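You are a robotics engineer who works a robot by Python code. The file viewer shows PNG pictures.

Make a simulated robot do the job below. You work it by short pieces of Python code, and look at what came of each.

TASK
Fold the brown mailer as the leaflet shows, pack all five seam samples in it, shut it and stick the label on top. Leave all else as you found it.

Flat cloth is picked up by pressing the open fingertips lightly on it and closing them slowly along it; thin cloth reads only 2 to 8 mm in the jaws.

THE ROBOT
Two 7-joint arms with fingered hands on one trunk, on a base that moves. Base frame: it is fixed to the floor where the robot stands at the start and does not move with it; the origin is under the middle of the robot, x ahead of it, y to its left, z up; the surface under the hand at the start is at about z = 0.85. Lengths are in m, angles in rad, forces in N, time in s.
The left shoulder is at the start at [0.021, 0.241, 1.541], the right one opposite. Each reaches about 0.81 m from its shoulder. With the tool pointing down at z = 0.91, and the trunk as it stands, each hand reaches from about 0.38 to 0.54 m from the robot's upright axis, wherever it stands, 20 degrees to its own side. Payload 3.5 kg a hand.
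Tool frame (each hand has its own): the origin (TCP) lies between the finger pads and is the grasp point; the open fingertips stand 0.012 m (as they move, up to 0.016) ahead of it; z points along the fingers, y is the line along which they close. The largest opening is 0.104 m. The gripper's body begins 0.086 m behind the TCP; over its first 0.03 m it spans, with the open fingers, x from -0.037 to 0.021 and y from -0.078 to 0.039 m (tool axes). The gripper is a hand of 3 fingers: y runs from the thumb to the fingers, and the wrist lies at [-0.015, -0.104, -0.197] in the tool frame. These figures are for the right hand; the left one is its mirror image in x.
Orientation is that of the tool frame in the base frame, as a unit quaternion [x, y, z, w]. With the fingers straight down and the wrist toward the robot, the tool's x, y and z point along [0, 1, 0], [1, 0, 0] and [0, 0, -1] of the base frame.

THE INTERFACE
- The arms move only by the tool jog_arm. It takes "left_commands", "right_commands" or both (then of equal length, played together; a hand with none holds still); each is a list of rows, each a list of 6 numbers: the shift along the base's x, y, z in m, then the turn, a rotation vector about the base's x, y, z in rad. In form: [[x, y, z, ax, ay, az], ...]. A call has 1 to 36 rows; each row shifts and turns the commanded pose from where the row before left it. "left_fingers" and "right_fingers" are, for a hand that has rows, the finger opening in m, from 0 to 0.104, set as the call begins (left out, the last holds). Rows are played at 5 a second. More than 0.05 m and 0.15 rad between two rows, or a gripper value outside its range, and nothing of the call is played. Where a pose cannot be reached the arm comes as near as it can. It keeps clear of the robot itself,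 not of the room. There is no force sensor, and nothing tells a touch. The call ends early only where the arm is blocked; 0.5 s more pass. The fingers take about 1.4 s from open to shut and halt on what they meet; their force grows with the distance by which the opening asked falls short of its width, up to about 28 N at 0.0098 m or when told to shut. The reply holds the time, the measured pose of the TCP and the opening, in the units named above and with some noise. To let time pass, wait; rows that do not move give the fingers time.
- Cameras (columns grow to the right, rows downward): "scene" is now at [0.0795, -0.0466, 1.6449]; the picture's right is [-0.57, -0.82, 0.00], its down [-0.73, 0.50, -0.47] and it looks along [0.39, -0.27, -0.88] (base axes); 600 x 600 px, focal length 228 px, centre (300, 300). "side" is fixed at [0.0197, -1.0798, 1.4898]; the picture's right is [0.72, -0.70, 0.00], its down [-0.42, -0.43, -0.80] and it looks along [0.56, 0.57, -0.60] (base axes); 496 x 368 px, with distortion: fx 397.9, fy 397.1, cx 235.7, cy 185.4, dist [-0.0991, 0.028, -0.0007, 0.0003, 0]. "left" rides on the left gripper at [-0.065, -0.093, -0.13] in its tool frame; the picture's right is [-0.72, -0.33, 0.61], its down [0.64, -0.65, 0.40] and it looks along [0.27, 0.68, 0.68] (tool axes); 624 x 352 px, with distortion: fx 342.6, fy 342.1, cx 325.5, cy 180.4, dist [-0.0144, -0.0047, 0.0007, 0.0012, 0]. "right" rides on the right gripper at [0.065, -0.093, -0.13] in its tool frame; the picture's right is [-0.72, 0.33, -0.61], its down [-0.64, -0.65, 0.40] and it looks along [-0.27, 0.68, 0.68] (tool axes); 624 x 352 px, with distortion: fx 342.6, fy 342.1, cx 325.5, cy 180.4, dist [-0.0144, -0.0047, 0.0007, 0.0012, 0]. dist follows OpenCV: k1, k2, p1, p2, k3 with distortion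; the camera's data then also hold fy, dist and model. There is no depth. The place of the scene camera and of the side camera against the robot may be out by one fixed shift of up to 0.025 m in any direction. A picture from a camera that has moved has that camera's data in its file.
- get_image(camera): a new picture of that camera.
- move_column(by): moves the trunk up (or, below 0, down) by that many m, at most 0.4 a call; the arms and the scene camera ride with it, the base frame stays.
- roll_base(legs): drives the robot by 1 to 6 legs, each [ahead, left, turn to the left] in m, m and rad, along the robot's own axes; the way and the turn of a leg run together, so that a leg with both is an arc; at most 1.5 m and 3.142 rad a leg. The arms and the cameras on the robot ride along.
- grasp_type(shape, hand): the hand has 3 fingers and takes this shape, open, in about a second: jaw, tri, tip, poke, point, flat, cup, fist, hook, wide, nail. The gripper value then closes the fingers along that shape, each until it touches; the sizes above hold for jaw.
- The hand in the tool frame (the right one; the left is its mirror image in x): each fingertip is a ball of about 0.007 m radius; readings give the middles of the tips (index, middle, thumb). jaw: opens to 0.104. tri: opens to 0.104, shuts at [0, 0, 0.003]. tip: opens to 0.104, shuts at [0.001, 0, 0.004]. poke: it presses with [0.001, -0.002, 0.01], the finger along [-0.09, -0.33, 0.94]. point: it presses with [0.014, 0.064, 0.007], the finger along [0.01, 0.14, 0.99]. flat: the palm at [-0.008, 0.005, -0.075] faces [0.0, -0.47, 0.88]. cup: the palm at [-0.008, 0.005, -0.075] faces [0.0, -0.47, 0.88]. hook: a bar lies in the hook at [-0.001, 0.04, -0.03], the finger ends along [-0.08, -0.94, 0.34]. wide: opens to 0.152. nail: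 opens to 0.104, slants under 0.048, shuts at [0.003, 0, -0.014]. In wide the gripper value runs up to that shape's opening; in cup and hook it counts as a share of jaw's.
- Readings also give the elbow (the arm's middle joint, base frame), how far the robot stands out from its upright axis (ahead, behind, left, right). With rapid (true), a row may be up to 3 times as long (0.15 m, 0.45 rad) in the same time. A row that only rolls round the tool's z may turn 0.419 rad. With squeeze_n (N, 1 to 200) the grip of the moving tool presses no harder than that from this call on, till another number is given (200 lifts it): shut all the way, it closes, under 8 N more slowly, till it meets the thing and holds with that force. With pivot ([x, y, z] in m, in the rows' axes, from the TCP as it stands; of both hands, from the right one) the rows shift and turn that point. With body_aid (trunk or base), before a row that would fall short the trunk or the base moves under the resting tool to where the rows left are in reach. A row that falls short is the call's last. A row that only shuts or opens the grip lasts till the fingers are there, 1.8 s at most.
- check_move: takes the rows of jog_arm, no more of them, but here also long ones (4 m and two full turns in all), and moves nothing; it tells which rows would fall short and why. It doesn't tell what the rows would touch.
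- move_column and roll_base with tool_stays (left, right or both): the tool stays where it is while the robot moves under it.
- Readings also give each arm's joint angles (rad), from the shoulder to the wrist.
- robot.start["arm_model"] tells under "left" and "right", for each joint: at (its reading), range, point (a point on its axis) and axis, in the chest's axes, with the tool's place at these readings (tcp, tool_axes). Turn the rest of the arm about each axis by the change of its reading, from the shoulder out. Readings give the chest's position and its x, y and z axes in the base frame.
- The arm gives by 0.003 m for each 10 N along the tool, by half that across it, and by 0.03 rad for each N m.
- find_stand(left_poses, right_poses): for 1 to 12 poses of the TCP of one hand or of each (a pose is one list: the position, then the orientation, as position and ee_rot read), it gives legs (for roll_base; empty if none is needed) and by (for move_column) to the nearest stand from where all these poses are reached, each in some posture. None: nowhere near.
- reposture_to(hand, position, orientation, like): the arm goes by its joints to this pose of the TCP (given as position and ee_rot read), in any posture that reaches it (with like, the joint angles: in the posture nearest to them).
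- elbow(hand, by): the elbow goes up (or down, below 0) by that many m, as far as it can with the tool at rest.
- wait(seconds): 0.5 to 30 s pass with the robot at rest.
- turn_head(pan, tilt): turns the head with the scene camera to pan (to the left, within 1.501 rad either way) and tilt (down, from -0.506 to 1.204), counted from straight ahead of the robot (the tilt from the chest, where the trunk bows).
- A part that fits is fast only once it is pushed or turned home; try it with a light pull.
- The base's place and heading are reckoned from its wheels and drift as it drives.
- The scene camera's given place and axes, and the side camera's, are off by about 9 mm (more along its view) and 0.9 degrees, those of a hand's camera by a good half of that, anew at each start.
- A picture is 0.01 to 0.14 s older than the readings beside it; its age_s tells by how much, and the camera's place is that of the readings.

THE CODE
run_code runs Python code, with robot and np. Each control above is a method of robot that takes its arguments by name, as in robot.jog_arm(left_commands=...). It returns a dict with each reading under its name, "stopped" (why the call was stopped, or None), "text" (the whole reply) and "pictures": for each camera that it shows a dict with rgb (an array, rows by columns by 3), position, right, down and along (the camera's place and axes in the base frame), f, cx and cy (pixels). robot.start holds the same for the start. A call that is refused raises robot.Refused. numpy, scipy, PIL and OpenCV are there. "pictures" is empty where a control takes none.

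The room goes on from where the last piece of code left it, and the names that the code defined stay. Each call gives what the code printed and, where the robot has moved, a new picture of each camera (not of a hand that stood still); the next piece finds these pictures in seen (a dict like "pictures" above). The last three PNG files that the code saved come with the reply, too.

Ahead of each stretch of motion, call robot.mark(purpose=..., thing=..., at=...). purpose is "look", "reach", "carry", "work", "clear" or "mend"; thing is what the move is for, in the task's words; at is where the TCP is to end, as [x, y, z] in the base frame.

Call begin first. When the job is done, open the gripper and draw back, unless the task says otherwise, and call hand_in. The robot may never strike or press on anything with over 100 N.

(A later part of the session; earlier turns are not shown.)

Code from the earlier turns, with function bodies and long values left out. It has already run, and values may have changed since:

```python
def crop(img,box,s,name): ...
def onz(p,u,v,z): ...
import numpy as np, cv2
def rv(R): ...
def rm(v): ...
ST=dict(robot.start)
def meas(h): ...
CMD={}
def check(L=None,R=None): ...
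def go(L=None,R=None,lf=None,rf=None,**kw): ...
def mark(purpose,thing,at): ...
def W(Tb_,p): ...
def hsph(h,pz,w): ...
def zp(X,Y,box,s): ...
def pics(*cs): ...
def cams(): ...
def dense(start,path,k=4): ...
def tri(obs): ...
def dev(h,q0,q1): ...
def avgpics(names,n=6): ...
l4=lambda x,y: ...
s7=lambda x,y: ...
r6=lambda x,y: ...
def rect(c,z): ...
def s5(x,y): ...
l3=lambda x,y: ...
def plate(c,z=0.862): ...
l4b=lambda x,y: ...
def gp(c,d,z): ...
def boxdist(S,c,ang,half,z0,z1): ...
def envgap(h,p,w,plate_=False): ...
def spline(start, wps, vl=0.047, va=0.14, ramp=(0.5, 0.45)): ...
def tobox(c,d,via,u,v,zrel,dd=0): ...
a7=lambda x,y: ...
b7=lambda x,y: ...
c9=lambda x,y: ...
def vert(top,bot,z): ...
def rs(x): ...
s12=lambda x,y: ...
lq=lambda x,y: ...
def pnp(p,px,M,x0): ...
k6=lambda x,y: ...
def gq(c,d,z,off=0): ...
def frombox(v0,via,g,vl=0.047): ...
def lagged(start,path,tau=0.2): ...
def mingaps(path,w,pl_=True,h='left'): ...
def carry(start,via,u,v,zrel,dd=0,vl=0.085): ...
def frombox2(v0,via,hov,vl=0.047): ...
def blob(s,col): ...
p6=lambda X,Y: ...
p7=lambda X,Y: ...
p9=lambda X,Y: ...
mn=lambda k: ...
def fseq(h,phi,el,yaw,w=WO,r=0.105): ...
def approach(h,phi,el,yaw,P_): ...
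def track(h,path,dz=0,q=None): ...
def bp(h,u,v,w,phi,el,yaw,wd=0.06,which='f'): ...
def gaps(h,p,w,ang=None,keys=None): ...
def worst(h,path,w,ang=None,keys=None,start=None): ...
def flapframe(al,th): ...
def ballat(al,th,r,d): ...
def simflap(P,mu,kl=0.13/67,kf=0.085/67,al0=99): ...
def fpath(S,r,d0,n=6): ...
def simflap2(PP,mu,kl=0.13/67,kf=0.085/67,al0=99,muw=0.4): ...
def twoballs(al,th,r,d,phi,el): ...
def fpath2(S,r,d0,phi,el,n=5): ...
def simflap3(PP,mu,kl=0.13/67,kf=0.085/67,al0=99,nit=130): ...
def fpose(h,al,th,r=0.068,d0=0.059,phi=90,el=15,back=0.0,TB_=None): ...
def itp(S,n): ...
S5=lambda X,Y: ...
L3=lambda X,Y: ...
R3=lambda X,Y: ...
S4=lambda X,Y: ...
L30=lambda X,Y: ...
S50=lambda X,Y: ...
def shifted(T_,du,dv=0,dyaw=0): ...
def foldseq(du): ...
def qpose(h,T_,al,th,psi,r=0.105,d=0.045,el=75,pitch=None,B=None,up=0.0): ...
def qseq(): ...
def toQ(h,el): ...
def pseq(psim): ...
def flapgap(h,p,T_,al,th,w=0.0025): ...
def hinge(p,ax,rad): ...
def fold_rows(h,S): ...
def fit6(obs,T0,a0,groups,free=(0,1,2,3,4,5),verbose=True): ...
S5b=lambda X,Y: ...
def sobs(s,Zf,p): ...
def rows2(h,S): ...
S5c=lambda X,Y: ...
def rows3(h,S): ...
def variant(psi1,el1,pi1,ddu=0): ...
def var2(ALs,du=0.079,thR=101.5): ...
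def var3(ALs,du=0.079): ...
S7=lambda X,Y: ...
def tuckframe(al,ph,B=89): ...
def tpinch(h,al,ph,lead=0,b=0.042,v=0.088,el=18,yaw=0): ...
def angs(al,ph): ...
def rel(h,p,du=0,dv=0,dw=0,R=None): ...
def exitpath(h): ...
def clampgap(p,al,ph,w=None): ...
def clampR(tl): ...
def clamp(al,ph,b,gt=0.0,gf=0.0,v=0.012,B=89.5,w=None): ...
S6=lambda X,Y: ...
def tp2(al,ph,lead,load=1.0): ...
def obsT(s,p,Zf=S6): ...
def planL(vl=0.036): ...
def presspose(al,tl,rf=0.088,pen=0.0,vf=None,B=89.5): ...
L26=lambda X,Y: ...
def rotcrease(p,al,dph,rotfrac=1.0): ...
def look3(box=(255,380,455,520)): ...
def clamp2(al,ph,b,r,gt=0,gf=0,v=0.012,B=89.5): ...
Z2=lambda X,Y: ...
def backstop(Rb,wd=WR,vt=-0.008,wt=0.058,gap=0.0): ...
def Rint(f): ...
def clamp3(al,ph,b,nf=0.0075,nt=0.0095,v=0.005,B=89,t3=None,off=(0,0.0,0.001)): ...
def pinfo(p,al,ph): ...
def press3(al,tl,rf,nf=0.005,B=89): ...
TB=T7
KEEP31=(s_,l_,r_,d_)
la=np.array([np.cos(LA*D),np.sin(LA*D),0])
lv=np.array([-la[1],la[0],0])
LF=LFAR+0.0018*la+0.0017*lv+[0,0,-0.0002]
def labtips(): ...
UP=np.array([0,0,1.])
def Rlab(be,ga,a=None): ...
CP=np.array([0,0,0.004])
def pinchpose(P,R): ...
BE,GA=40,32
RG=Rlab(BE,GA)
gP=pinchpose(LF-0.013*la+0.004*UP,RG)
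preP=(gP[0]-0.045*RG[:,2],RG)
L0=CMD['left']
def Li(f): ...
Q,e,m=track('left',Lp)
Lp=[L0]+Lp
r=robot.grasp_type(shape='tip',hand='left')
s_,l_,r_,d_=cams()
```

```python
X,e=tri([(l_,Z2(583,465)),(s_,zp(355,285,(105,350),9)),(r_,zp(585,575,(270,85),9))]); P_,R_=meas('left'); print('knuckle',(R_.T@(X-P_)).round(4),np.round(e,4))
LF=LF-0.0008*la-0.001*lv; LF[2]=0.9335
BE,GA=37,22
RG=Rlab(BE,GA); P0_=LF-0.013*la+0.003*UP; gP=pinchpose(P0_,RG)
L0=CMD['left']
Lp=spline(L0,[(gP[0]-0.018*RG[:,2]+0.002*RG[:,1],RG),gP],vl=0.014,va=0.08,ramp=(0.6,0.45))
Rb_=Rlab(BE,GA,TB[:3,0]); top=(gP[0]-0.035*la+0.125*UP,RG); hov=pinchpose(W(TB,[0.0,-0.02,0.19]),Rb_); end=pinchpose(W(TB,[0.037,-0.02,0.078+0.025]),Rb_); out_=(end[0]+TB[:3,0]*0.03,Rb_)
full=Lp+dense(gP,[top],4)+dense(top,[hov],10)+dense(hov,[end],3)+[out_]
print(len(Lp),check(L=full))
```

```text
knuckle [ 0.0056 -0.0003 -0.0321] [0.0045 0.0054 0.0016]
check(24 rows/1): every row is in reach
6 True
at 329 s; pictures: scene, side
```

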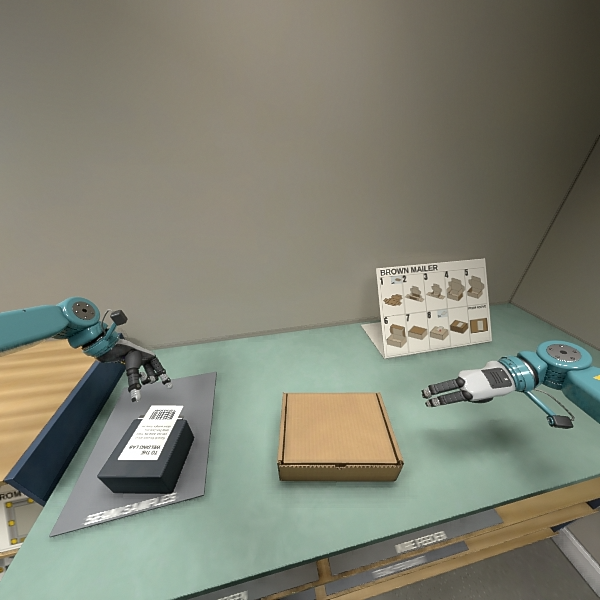

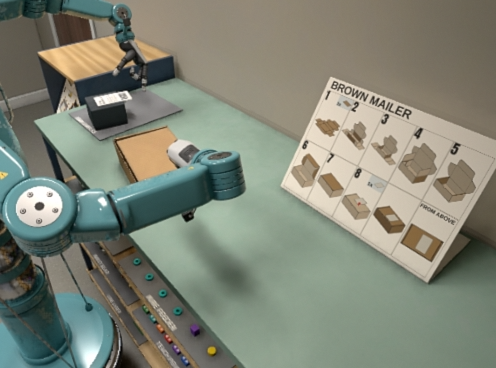

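```python
BE,GA=37,25
RG=Rlab(BE,GA); gP=pinchpose(P0_+np.array([0.0008,0.0008,0.001]),RG)
Lp=spline(L0,[(gP[0]-0.018*RG[:,2]+0.002*RG[:,1],RG),gP],vl=0.014,va=0.08,ramp=(0.6,0.45))
if check(L=Lp):
    mark('reach','label',gP[0]); print(go(L=Lp,lf=0.04,squeeze_n=10))
labtips(); P_,R_=meas('left'); X=P_+R_@CP; print('pinch point',[round(float((X-LF)@a),4) for a in(la,lv,UP)])
avgpics(['left','right','scene'],3); s_,l_,r_,d_=cams(); KEEP36=(s_,l_,r_,d_)
crop(l_['rgb'],(200,100,520,352),4,'a.png'); crop(r_['rgb'],(270,85,350,185),11,'b.png'); crop(s_['rgb'],(105,350,235,470),9,'c.png')
```

```text
check(5 rows/1): every row is in reach
 l P [0.6128 0.0712 0.9392] err mm [-1.7 -0.1 -1.2] rot [ 0.003  0.004 -0.001] w 0.0393 q [ 1.69  0.86 -2.12  1.2   2.18 -1.01  0.33] 
    tips [[0.0002, 0.0263, 0.0042], [0.009, -0.0043, -0.0477], [-0.0001, -0.0284, 0.0025]]
 t 332.2 chest z 1.2663 stopped None {"left joints allow a turn about the tool's z of": [0.873, -1.396]}
True
[0.0067, 0.0005, -0.0133]
[0.0086, 0.0303, 0.0397]
[-0.0359, 0.0009, 0.0211]
pinch point [-0.0141, 0.0004, 0.0028]
at 332 s; pictures: scene, left, side, a.png, b.png, c.png
```

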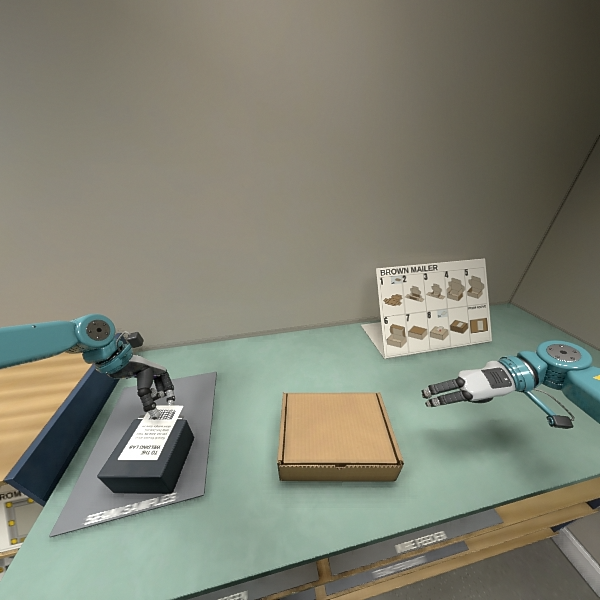

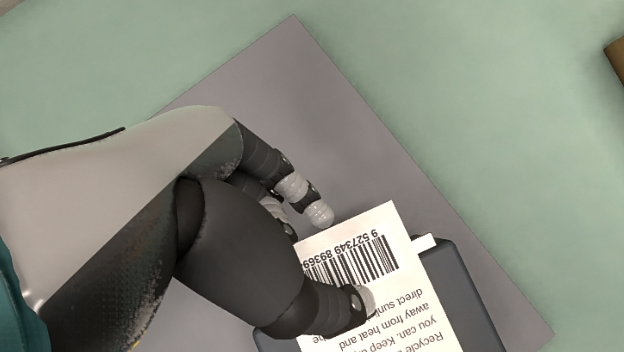

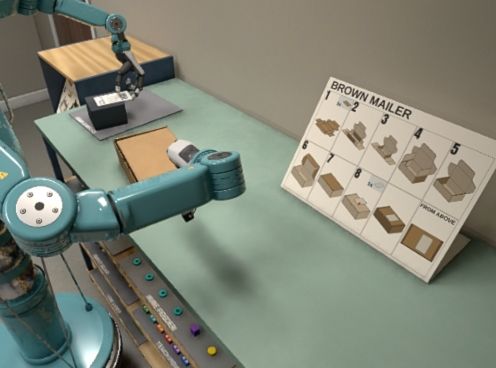

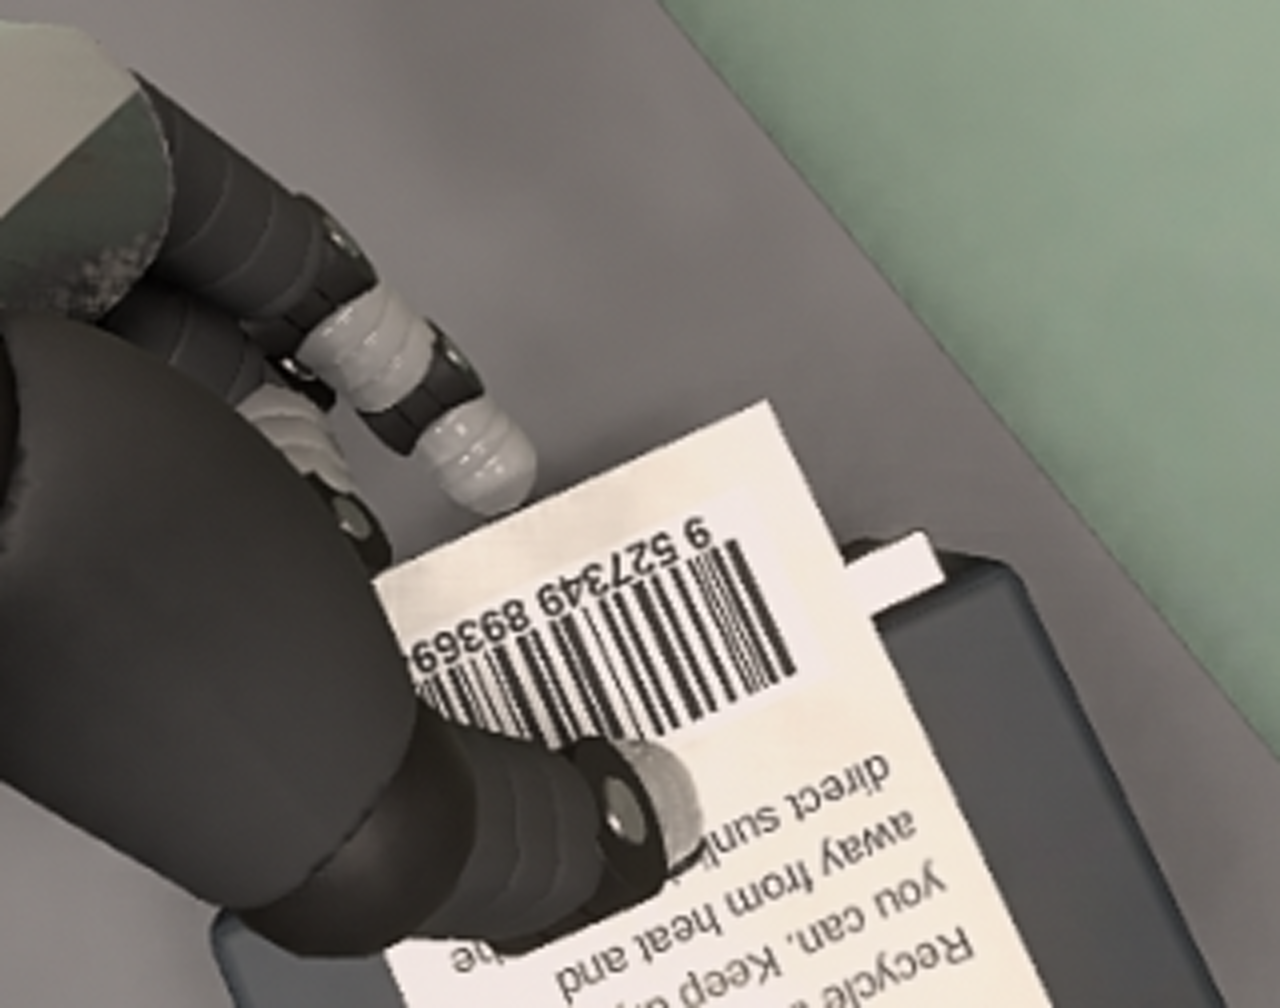

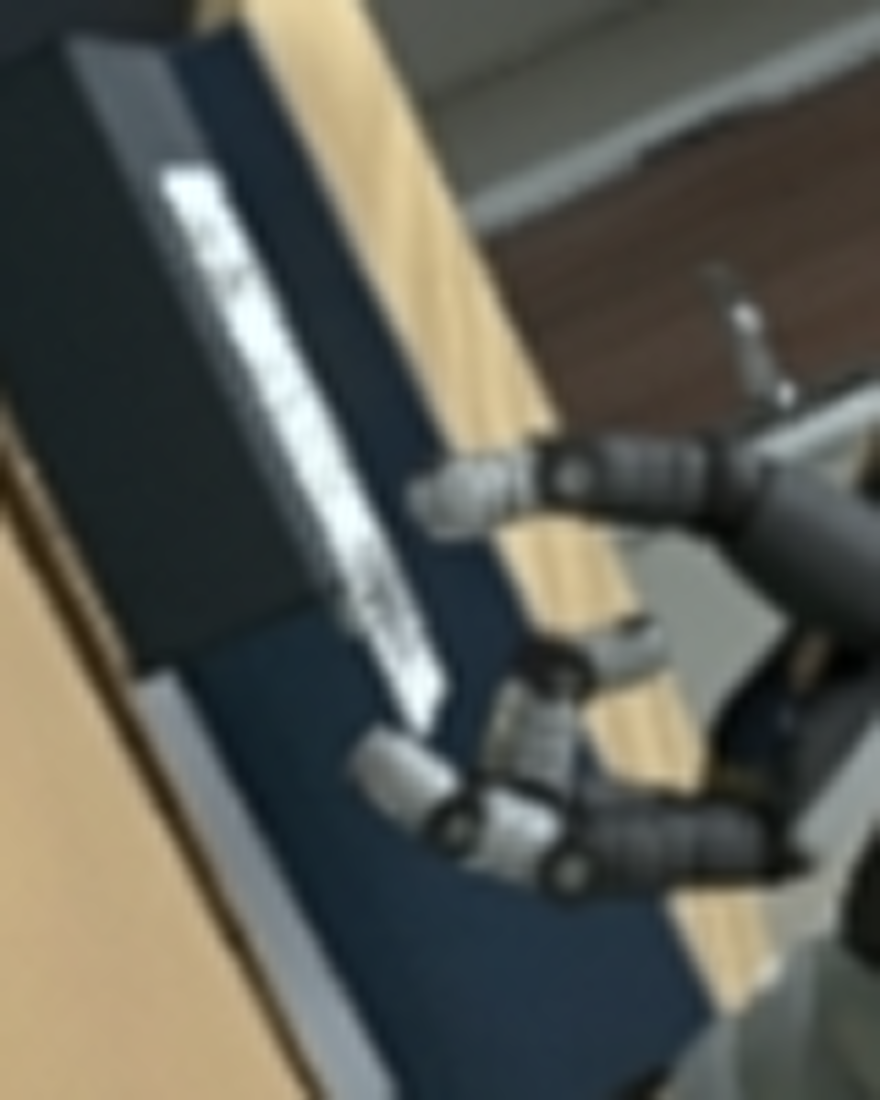

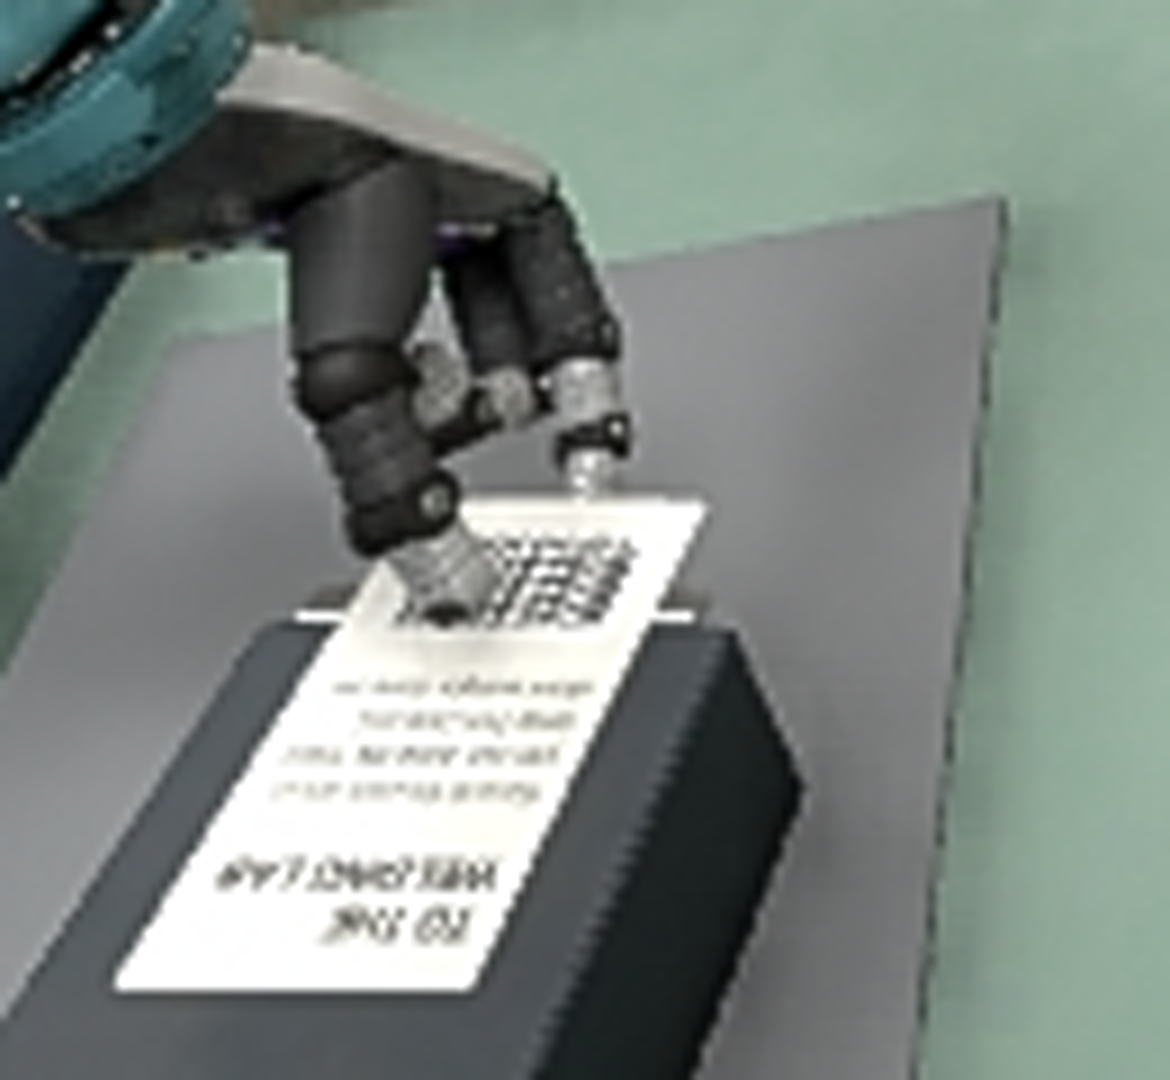

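```python
mark('reach','label',CMD['left'][0]); print(go(L=[CMD['left']],lf=0.0,squeeze_n=10))
labtips()
avgpics(['left','right','scene'],3); s_,l_,r_,d_=cams(); KEEP37=(s_,l_,r_,d_)
crop(l_['rgb'],(200,100,520,352),4,'a.png'); crop(r_['rgb'],(270,85,350,185),11,'b.png'); crop(s_['rgb'],(105,350,235,470),9,'c.png')
```

```text
l P [0.6136 0.071  0.943 ] err mm [-0.9 -0.3  2.6] rot [-0.     0.008 -0.001] w 0.0000 q [ 1.7   0.86 -2.11  1.19  2.19 -1.02  0.32] 
    tips [[-0.0027, -0.0018, 0.0017], [0.0092, -0.0043, -0.0519], [-0.0002, -0.0153, 0.0033]]
 t 334.3 chest z 1.2663 stopped None {"left joints allow a turn about the tool's z of": [0.873, -1.396]}
True
[-0.0128, -0.0011, 0.0103]
[0.0118, 0.0324, 0.0463]
[-0.025, 0.0006, 0.0165]
at 334 s; pictures: scene, left, side, a.png, b.png, c.png
```

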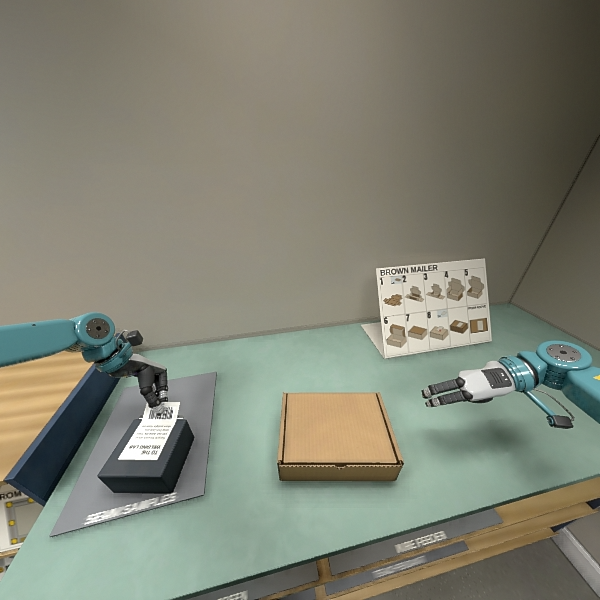

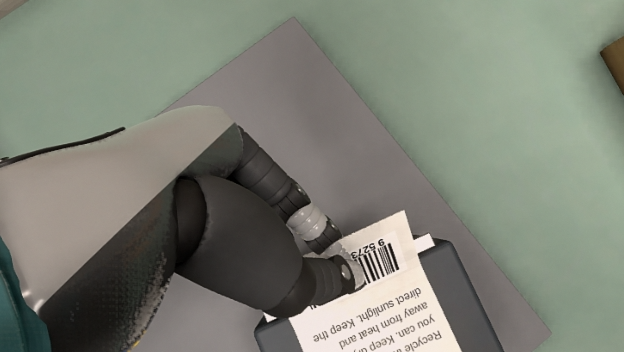

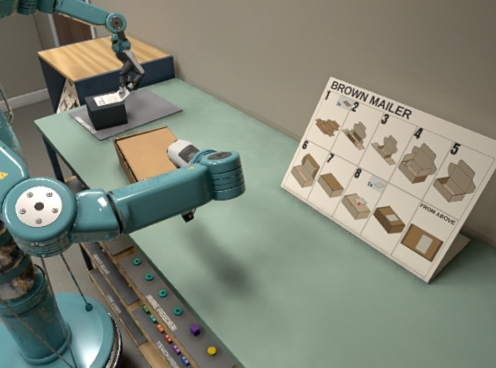

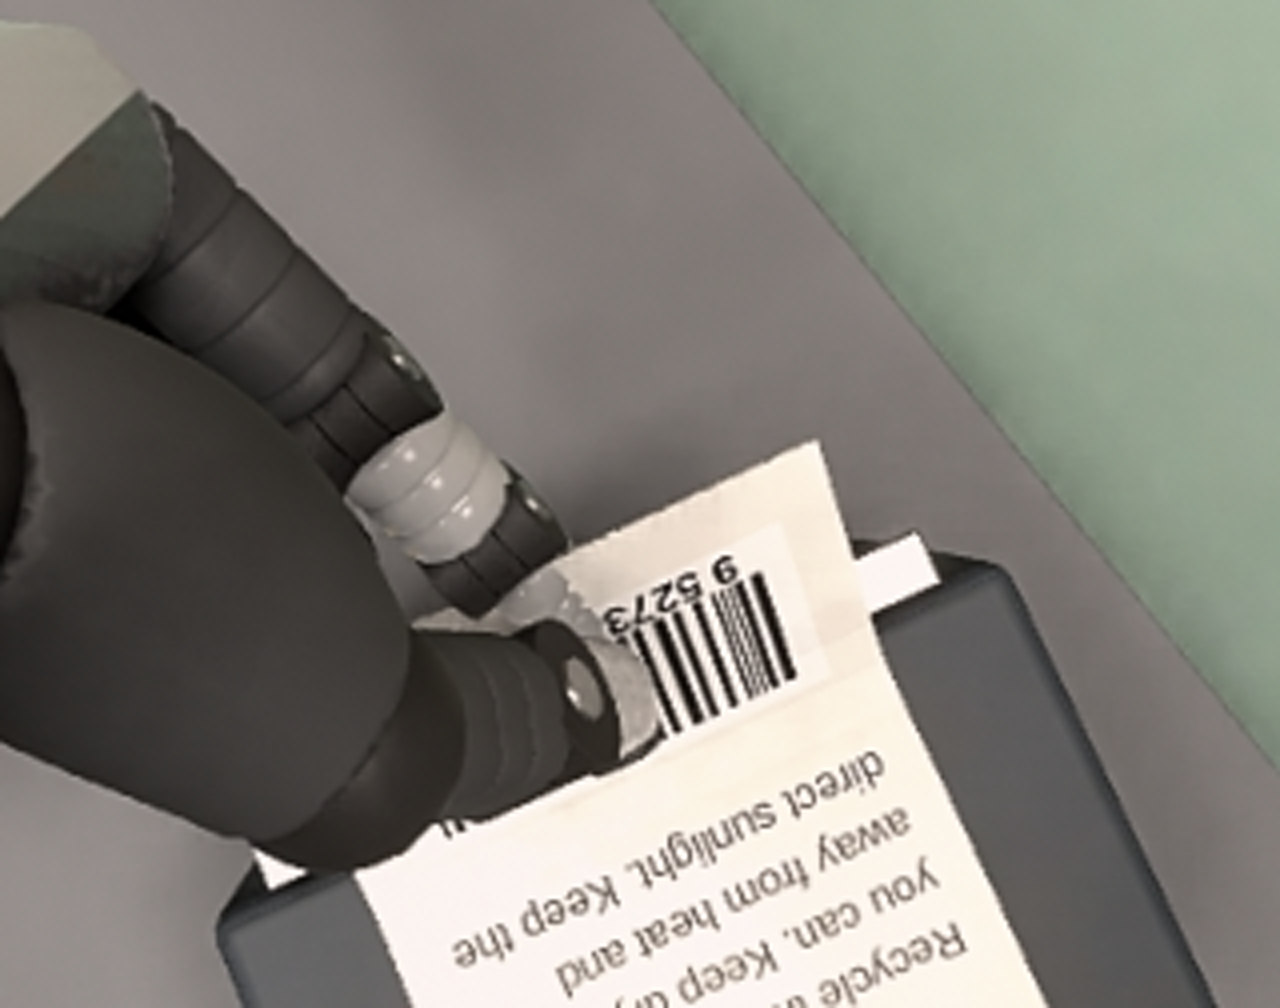

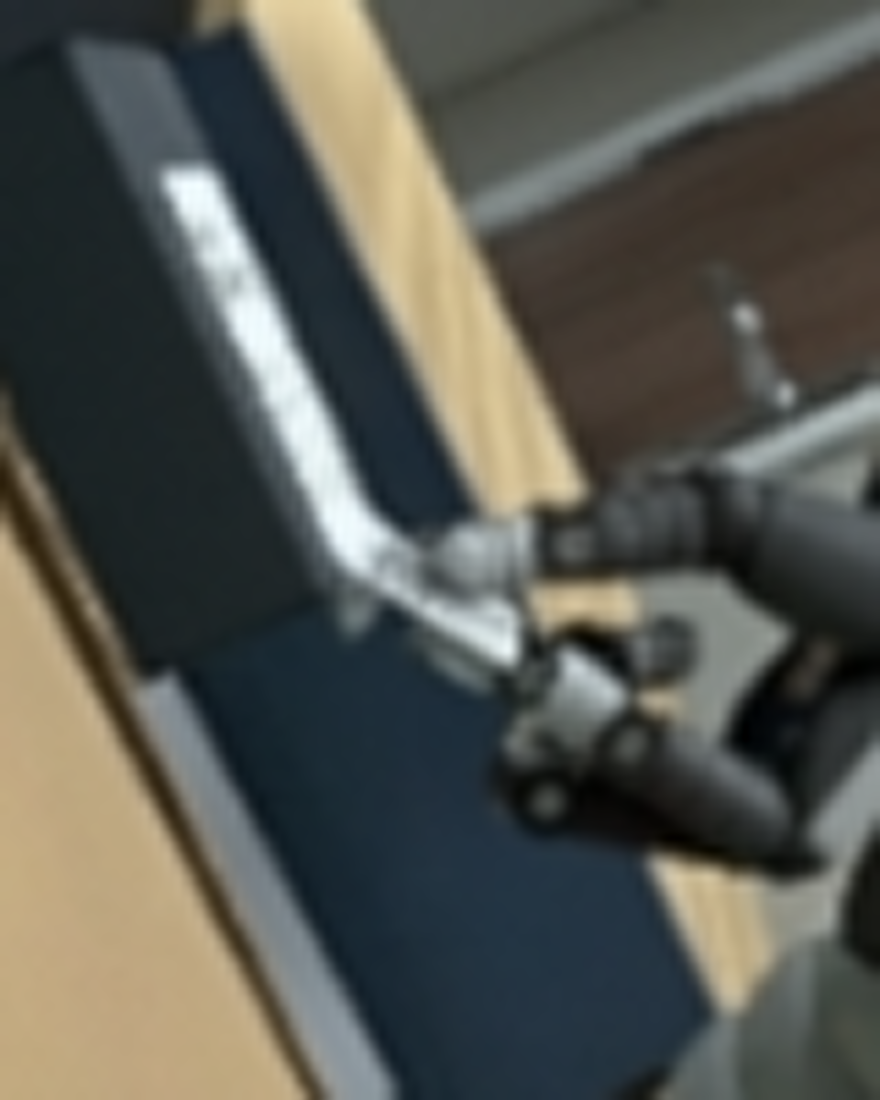

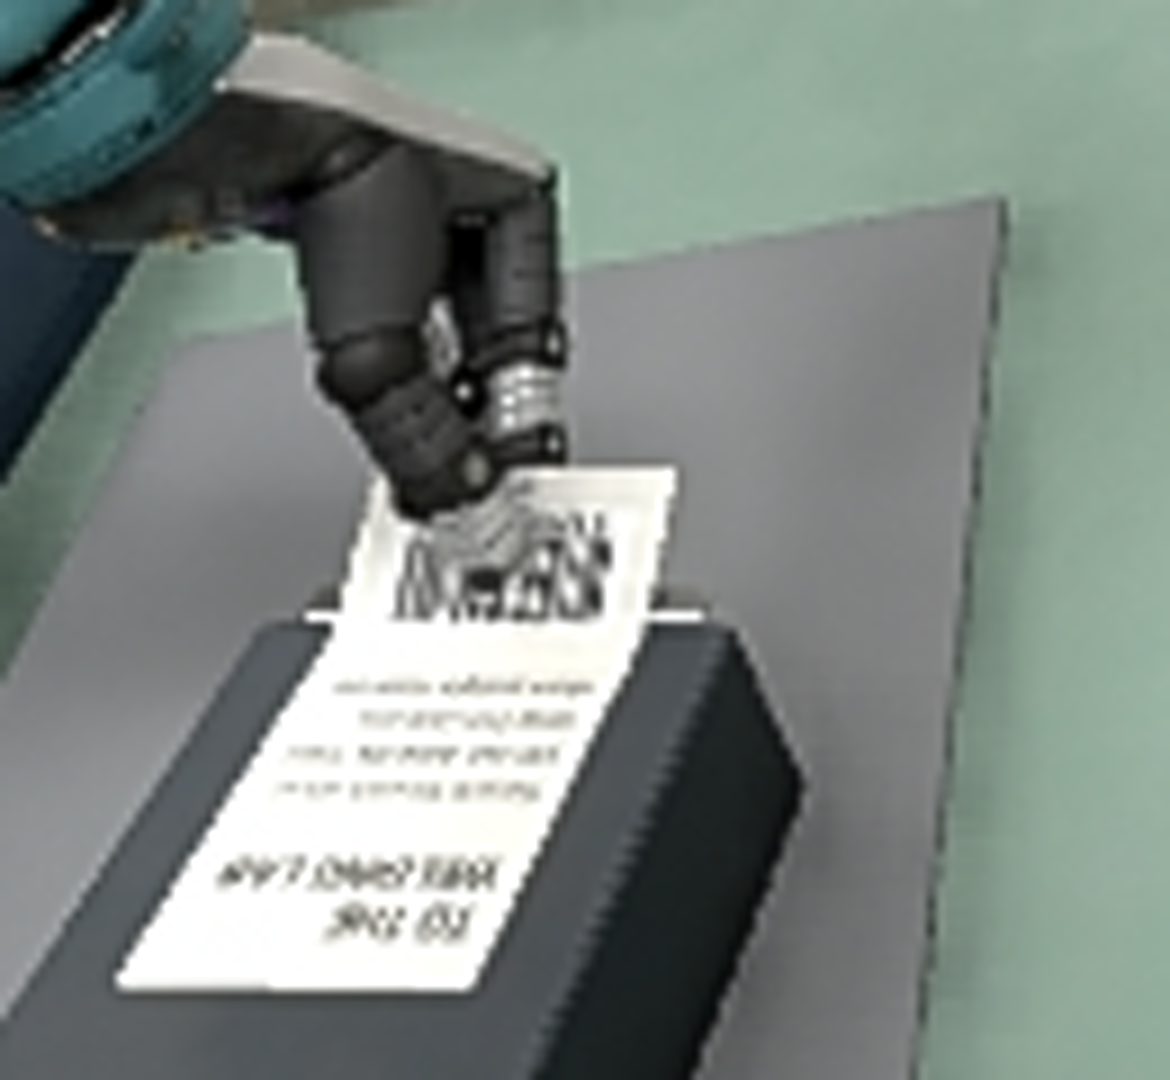

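```python
G0=CMD['left']
def pl(a,z): return (G0[0]+a*la+z*UP,G0[1])
Lp=[pl(0.0005,0.005),pl(0.0,0.011),pl(-0.002,0.017),pl(-0.005,0.023),pl(-0.008,0.029),pl(-0.010,0.033)]
if check(L=Lp):
    mark('work','label (peel it off the dispenser)',Lp[-1][0]); print(go(L=Lp))
labtips()
avgpics(['left','right','scene'],2); s_,l_,r_,d_=cams(); KEEP38=(s_,l_,r_,d_)
crop(l_['rgb'],(200,100,520,352),4,'a.png'); crop(r_['rgb'],(270,85,350,185),11,'b.png'); crop(s_['rgb'],(105,350,235,470),9,'c.png')
```

```text
check(6 rows/1): every row is in reach
 l P [0.6027 0.0736 0.9729] err mm [-2.2 -0.5 -0.5] rot [ 0.004  0.003 -0.001] w 0.0000 q [ 1.82  0.92 -2.17  1.32  2.17 -1.04  0.39] 
    tips [[-0.0018, 0.0004, 0.0029], [0.0092, -0.0022, -0.0564], [0.0002, -0.0098, 0.0016]]
 t 336.0 chest z 1.2657 stopped None {"left joints allow a turn about the tool's z of": [1.047, -1.571]}
True
[-0.0231, -0.0013, 0.0377]
[0.0046, 0.0336, 0.0784]
[-0.031, 0.0011, 0.0441]
at 336 s; pictures: scene, left, side, a.png, b.png, c.png
```

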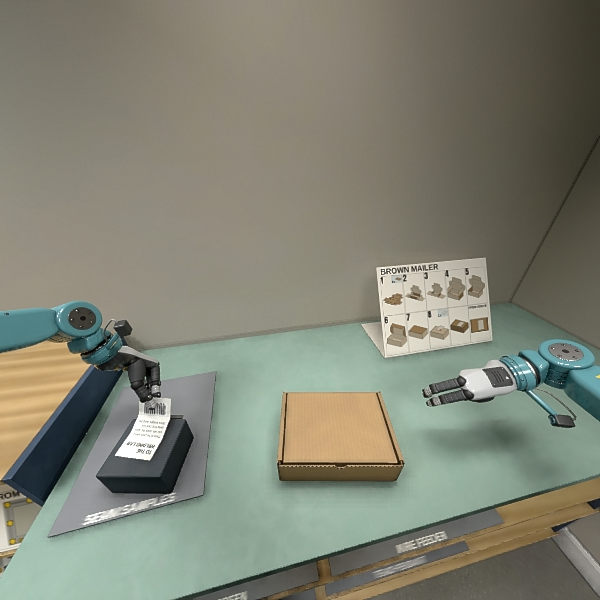

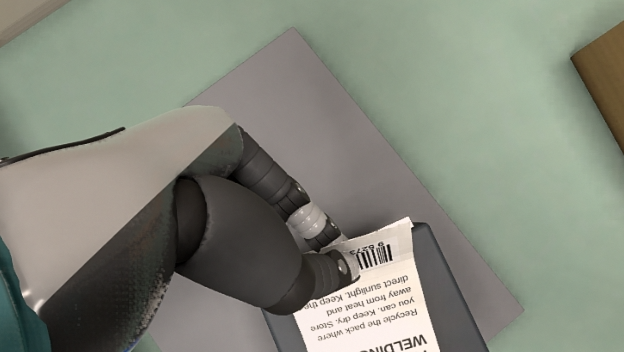

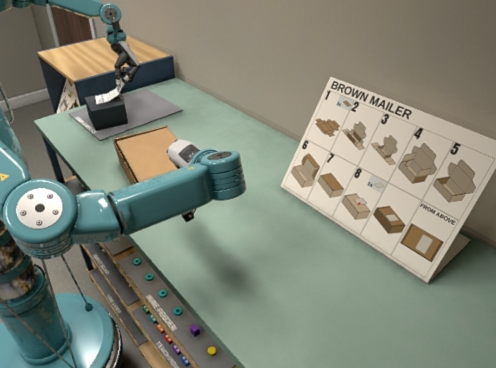

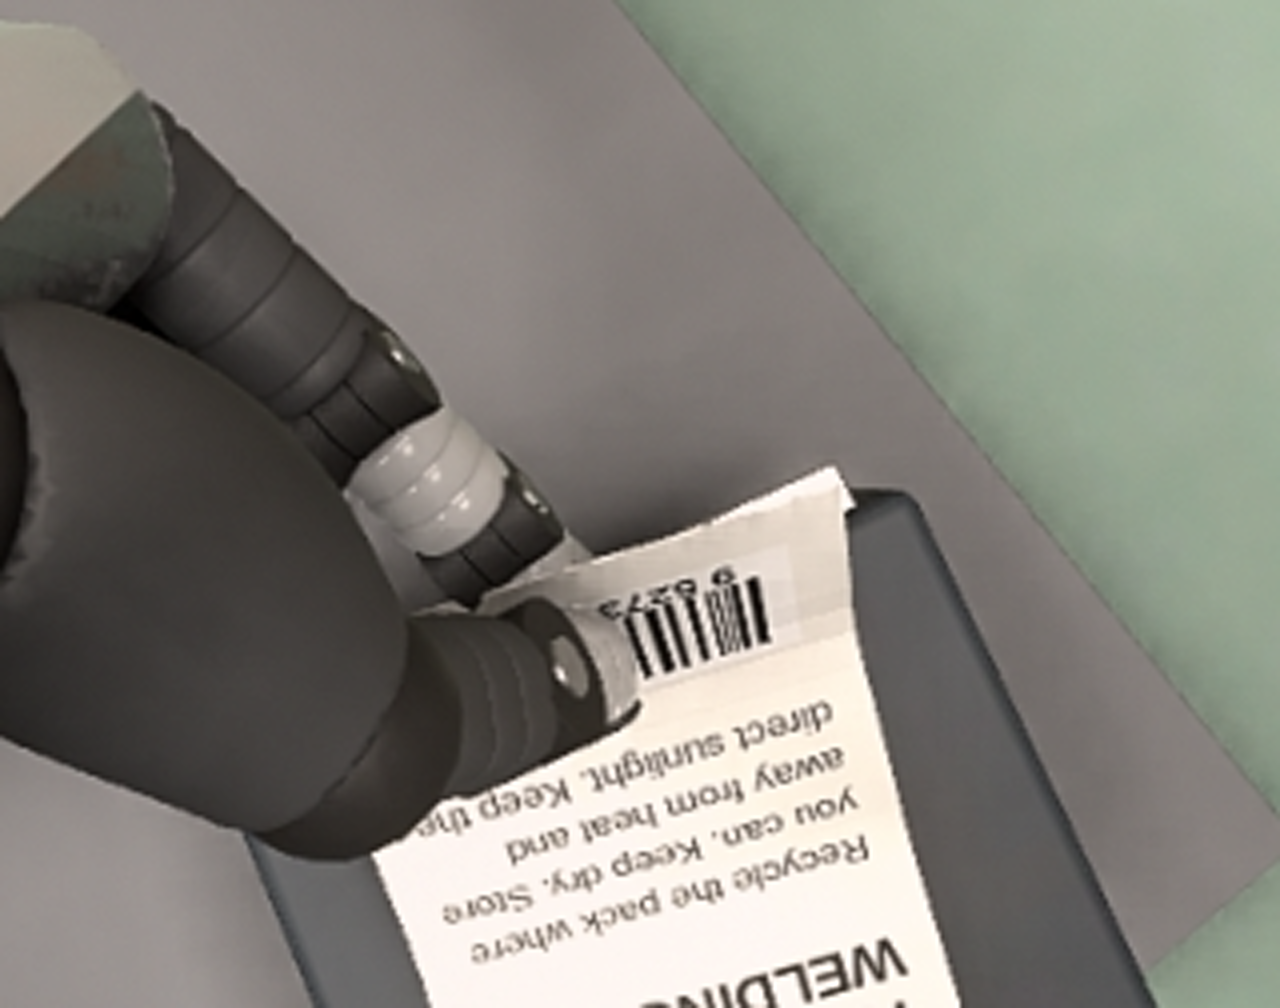

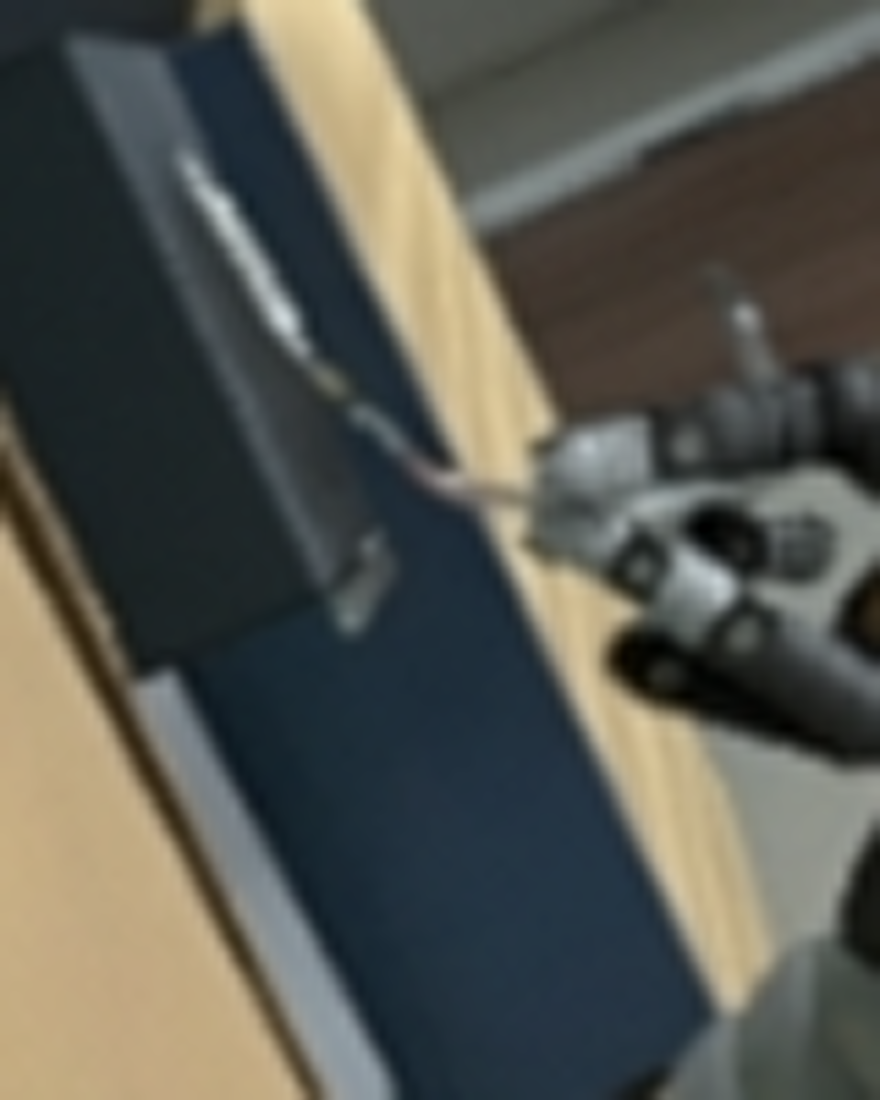

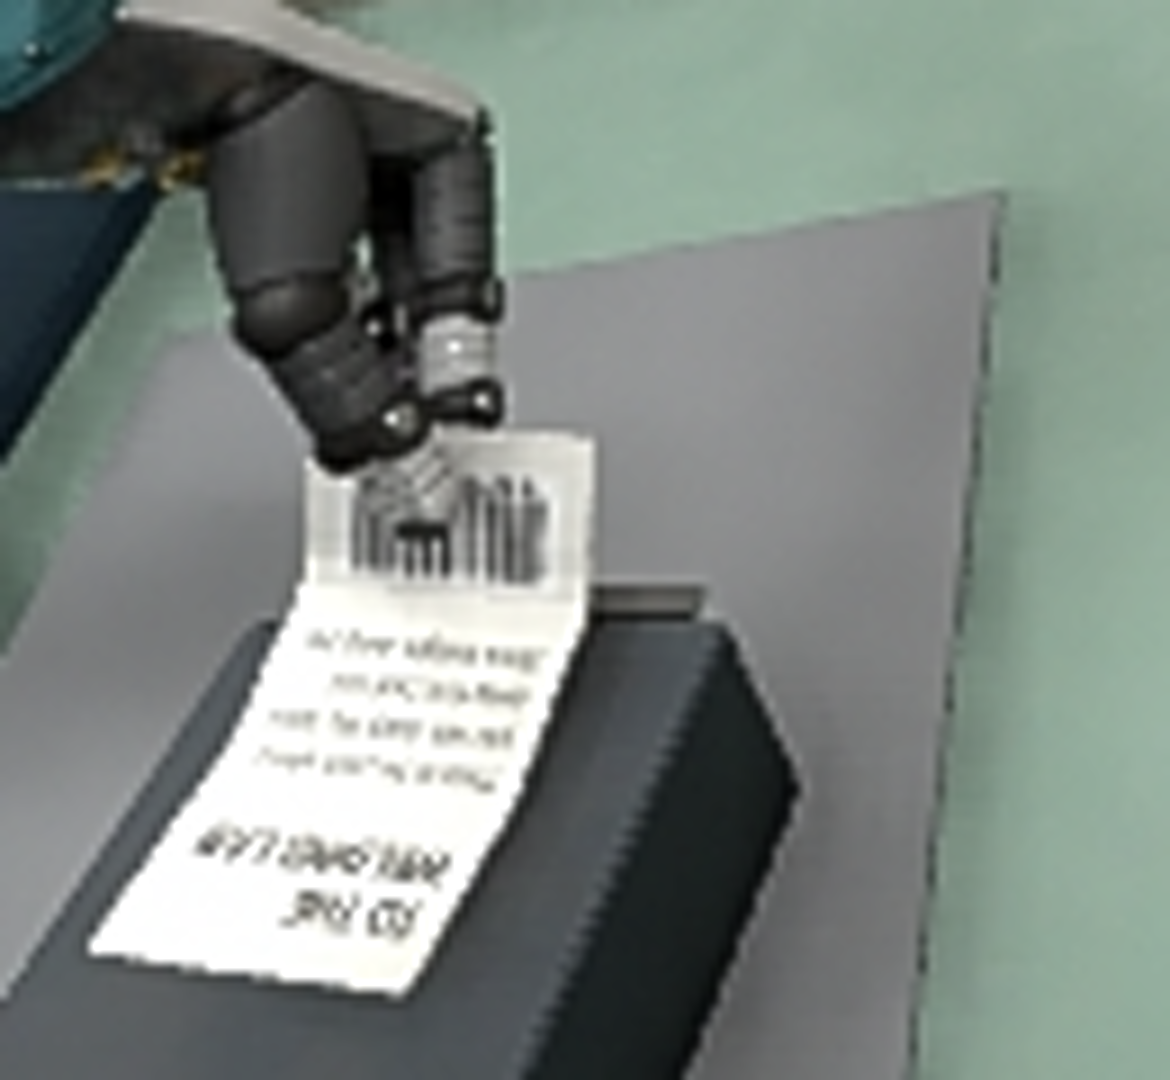

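```python
CP=np.array([-0.0008,-0.0047,0.0022])
L0=CMD['left']; Rb_=Rlab(BE,GA,TB[:3,0])
hov=pinchpose(W(TB,[0.008,-0.02,0.078+0.122]),Rb_)
Lp=spline(L0,[(L0[0]+0.04*UP-0.002*la,L0[1]),(L0[0]+0.085*UP-0.012*la-0.03*lv,L0[1]),(0.5*(L0[0]+hov[0])+[0,0,0.05],Rb_),hov],vl=0.035,ramp=(0.4,0.35))
print(len(Lp),[ (p[0]).round(3).tolist() for p in Lp])
if check(L=Lp):
    mark('carry','label',W(TB,[0.04,-0.02,0.105])); print(go(L=Lp))
pics('left','right','scene','side'); s_,l_,r_,d_=cams()
crop(l_['rgb'],(0,0,624,352),2,'a.png'); crop(r_['rgb'],(150,20,450,300),4,'b.png'); crop(s_['rgb'],(255,350,455,500),6,'c.png')
```

```text
16 [[0.605, 0.075, 0.987], [0.603, 0.075, 1.014], [0.594, 0.065, 1.044], [0.582, 0.04, 1.059], [0.573, 0.007, 1.06], [0.567, -0.025, 1.061], [0.561, -0.058, 1.062], [0.555, -0.091, 1.062], [0.548, -0.124, 1.062], [0.539, -0.157, 1.062], [0.531, -0.189, 1.061], [0.521, -0.221, 1.059], [0.512, -0.253, 1.057], [0.502, -0.285, 1.054], [0.495, -0.308, 1.052], [0.491, -0.32, 1.051]]
check(16 rows/1): every row is in reach
 l P [ 0.4901 -0.3203  1.0494] err mm [-0.9 -0.8 -1.6] rot [ 0.006  0.004 -0.001] w 0.0000 q [ 1.91  0.04 -2.04  1.24  2.14 -0.93  1.25] 
    tips [[-0.0015, 0.0011, 0.0036], [0.0092, -0.0022, -0.0564], [-0.0007, -0.0107, 0.0019]]
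 t 339.7 chest z 1.2688 stopped None {"left joints allow a turn about the tool's z of": [1.745, -0.873]}
True
at 340 s; pictures: scene, left, side, a.png, b.png, c.png
```

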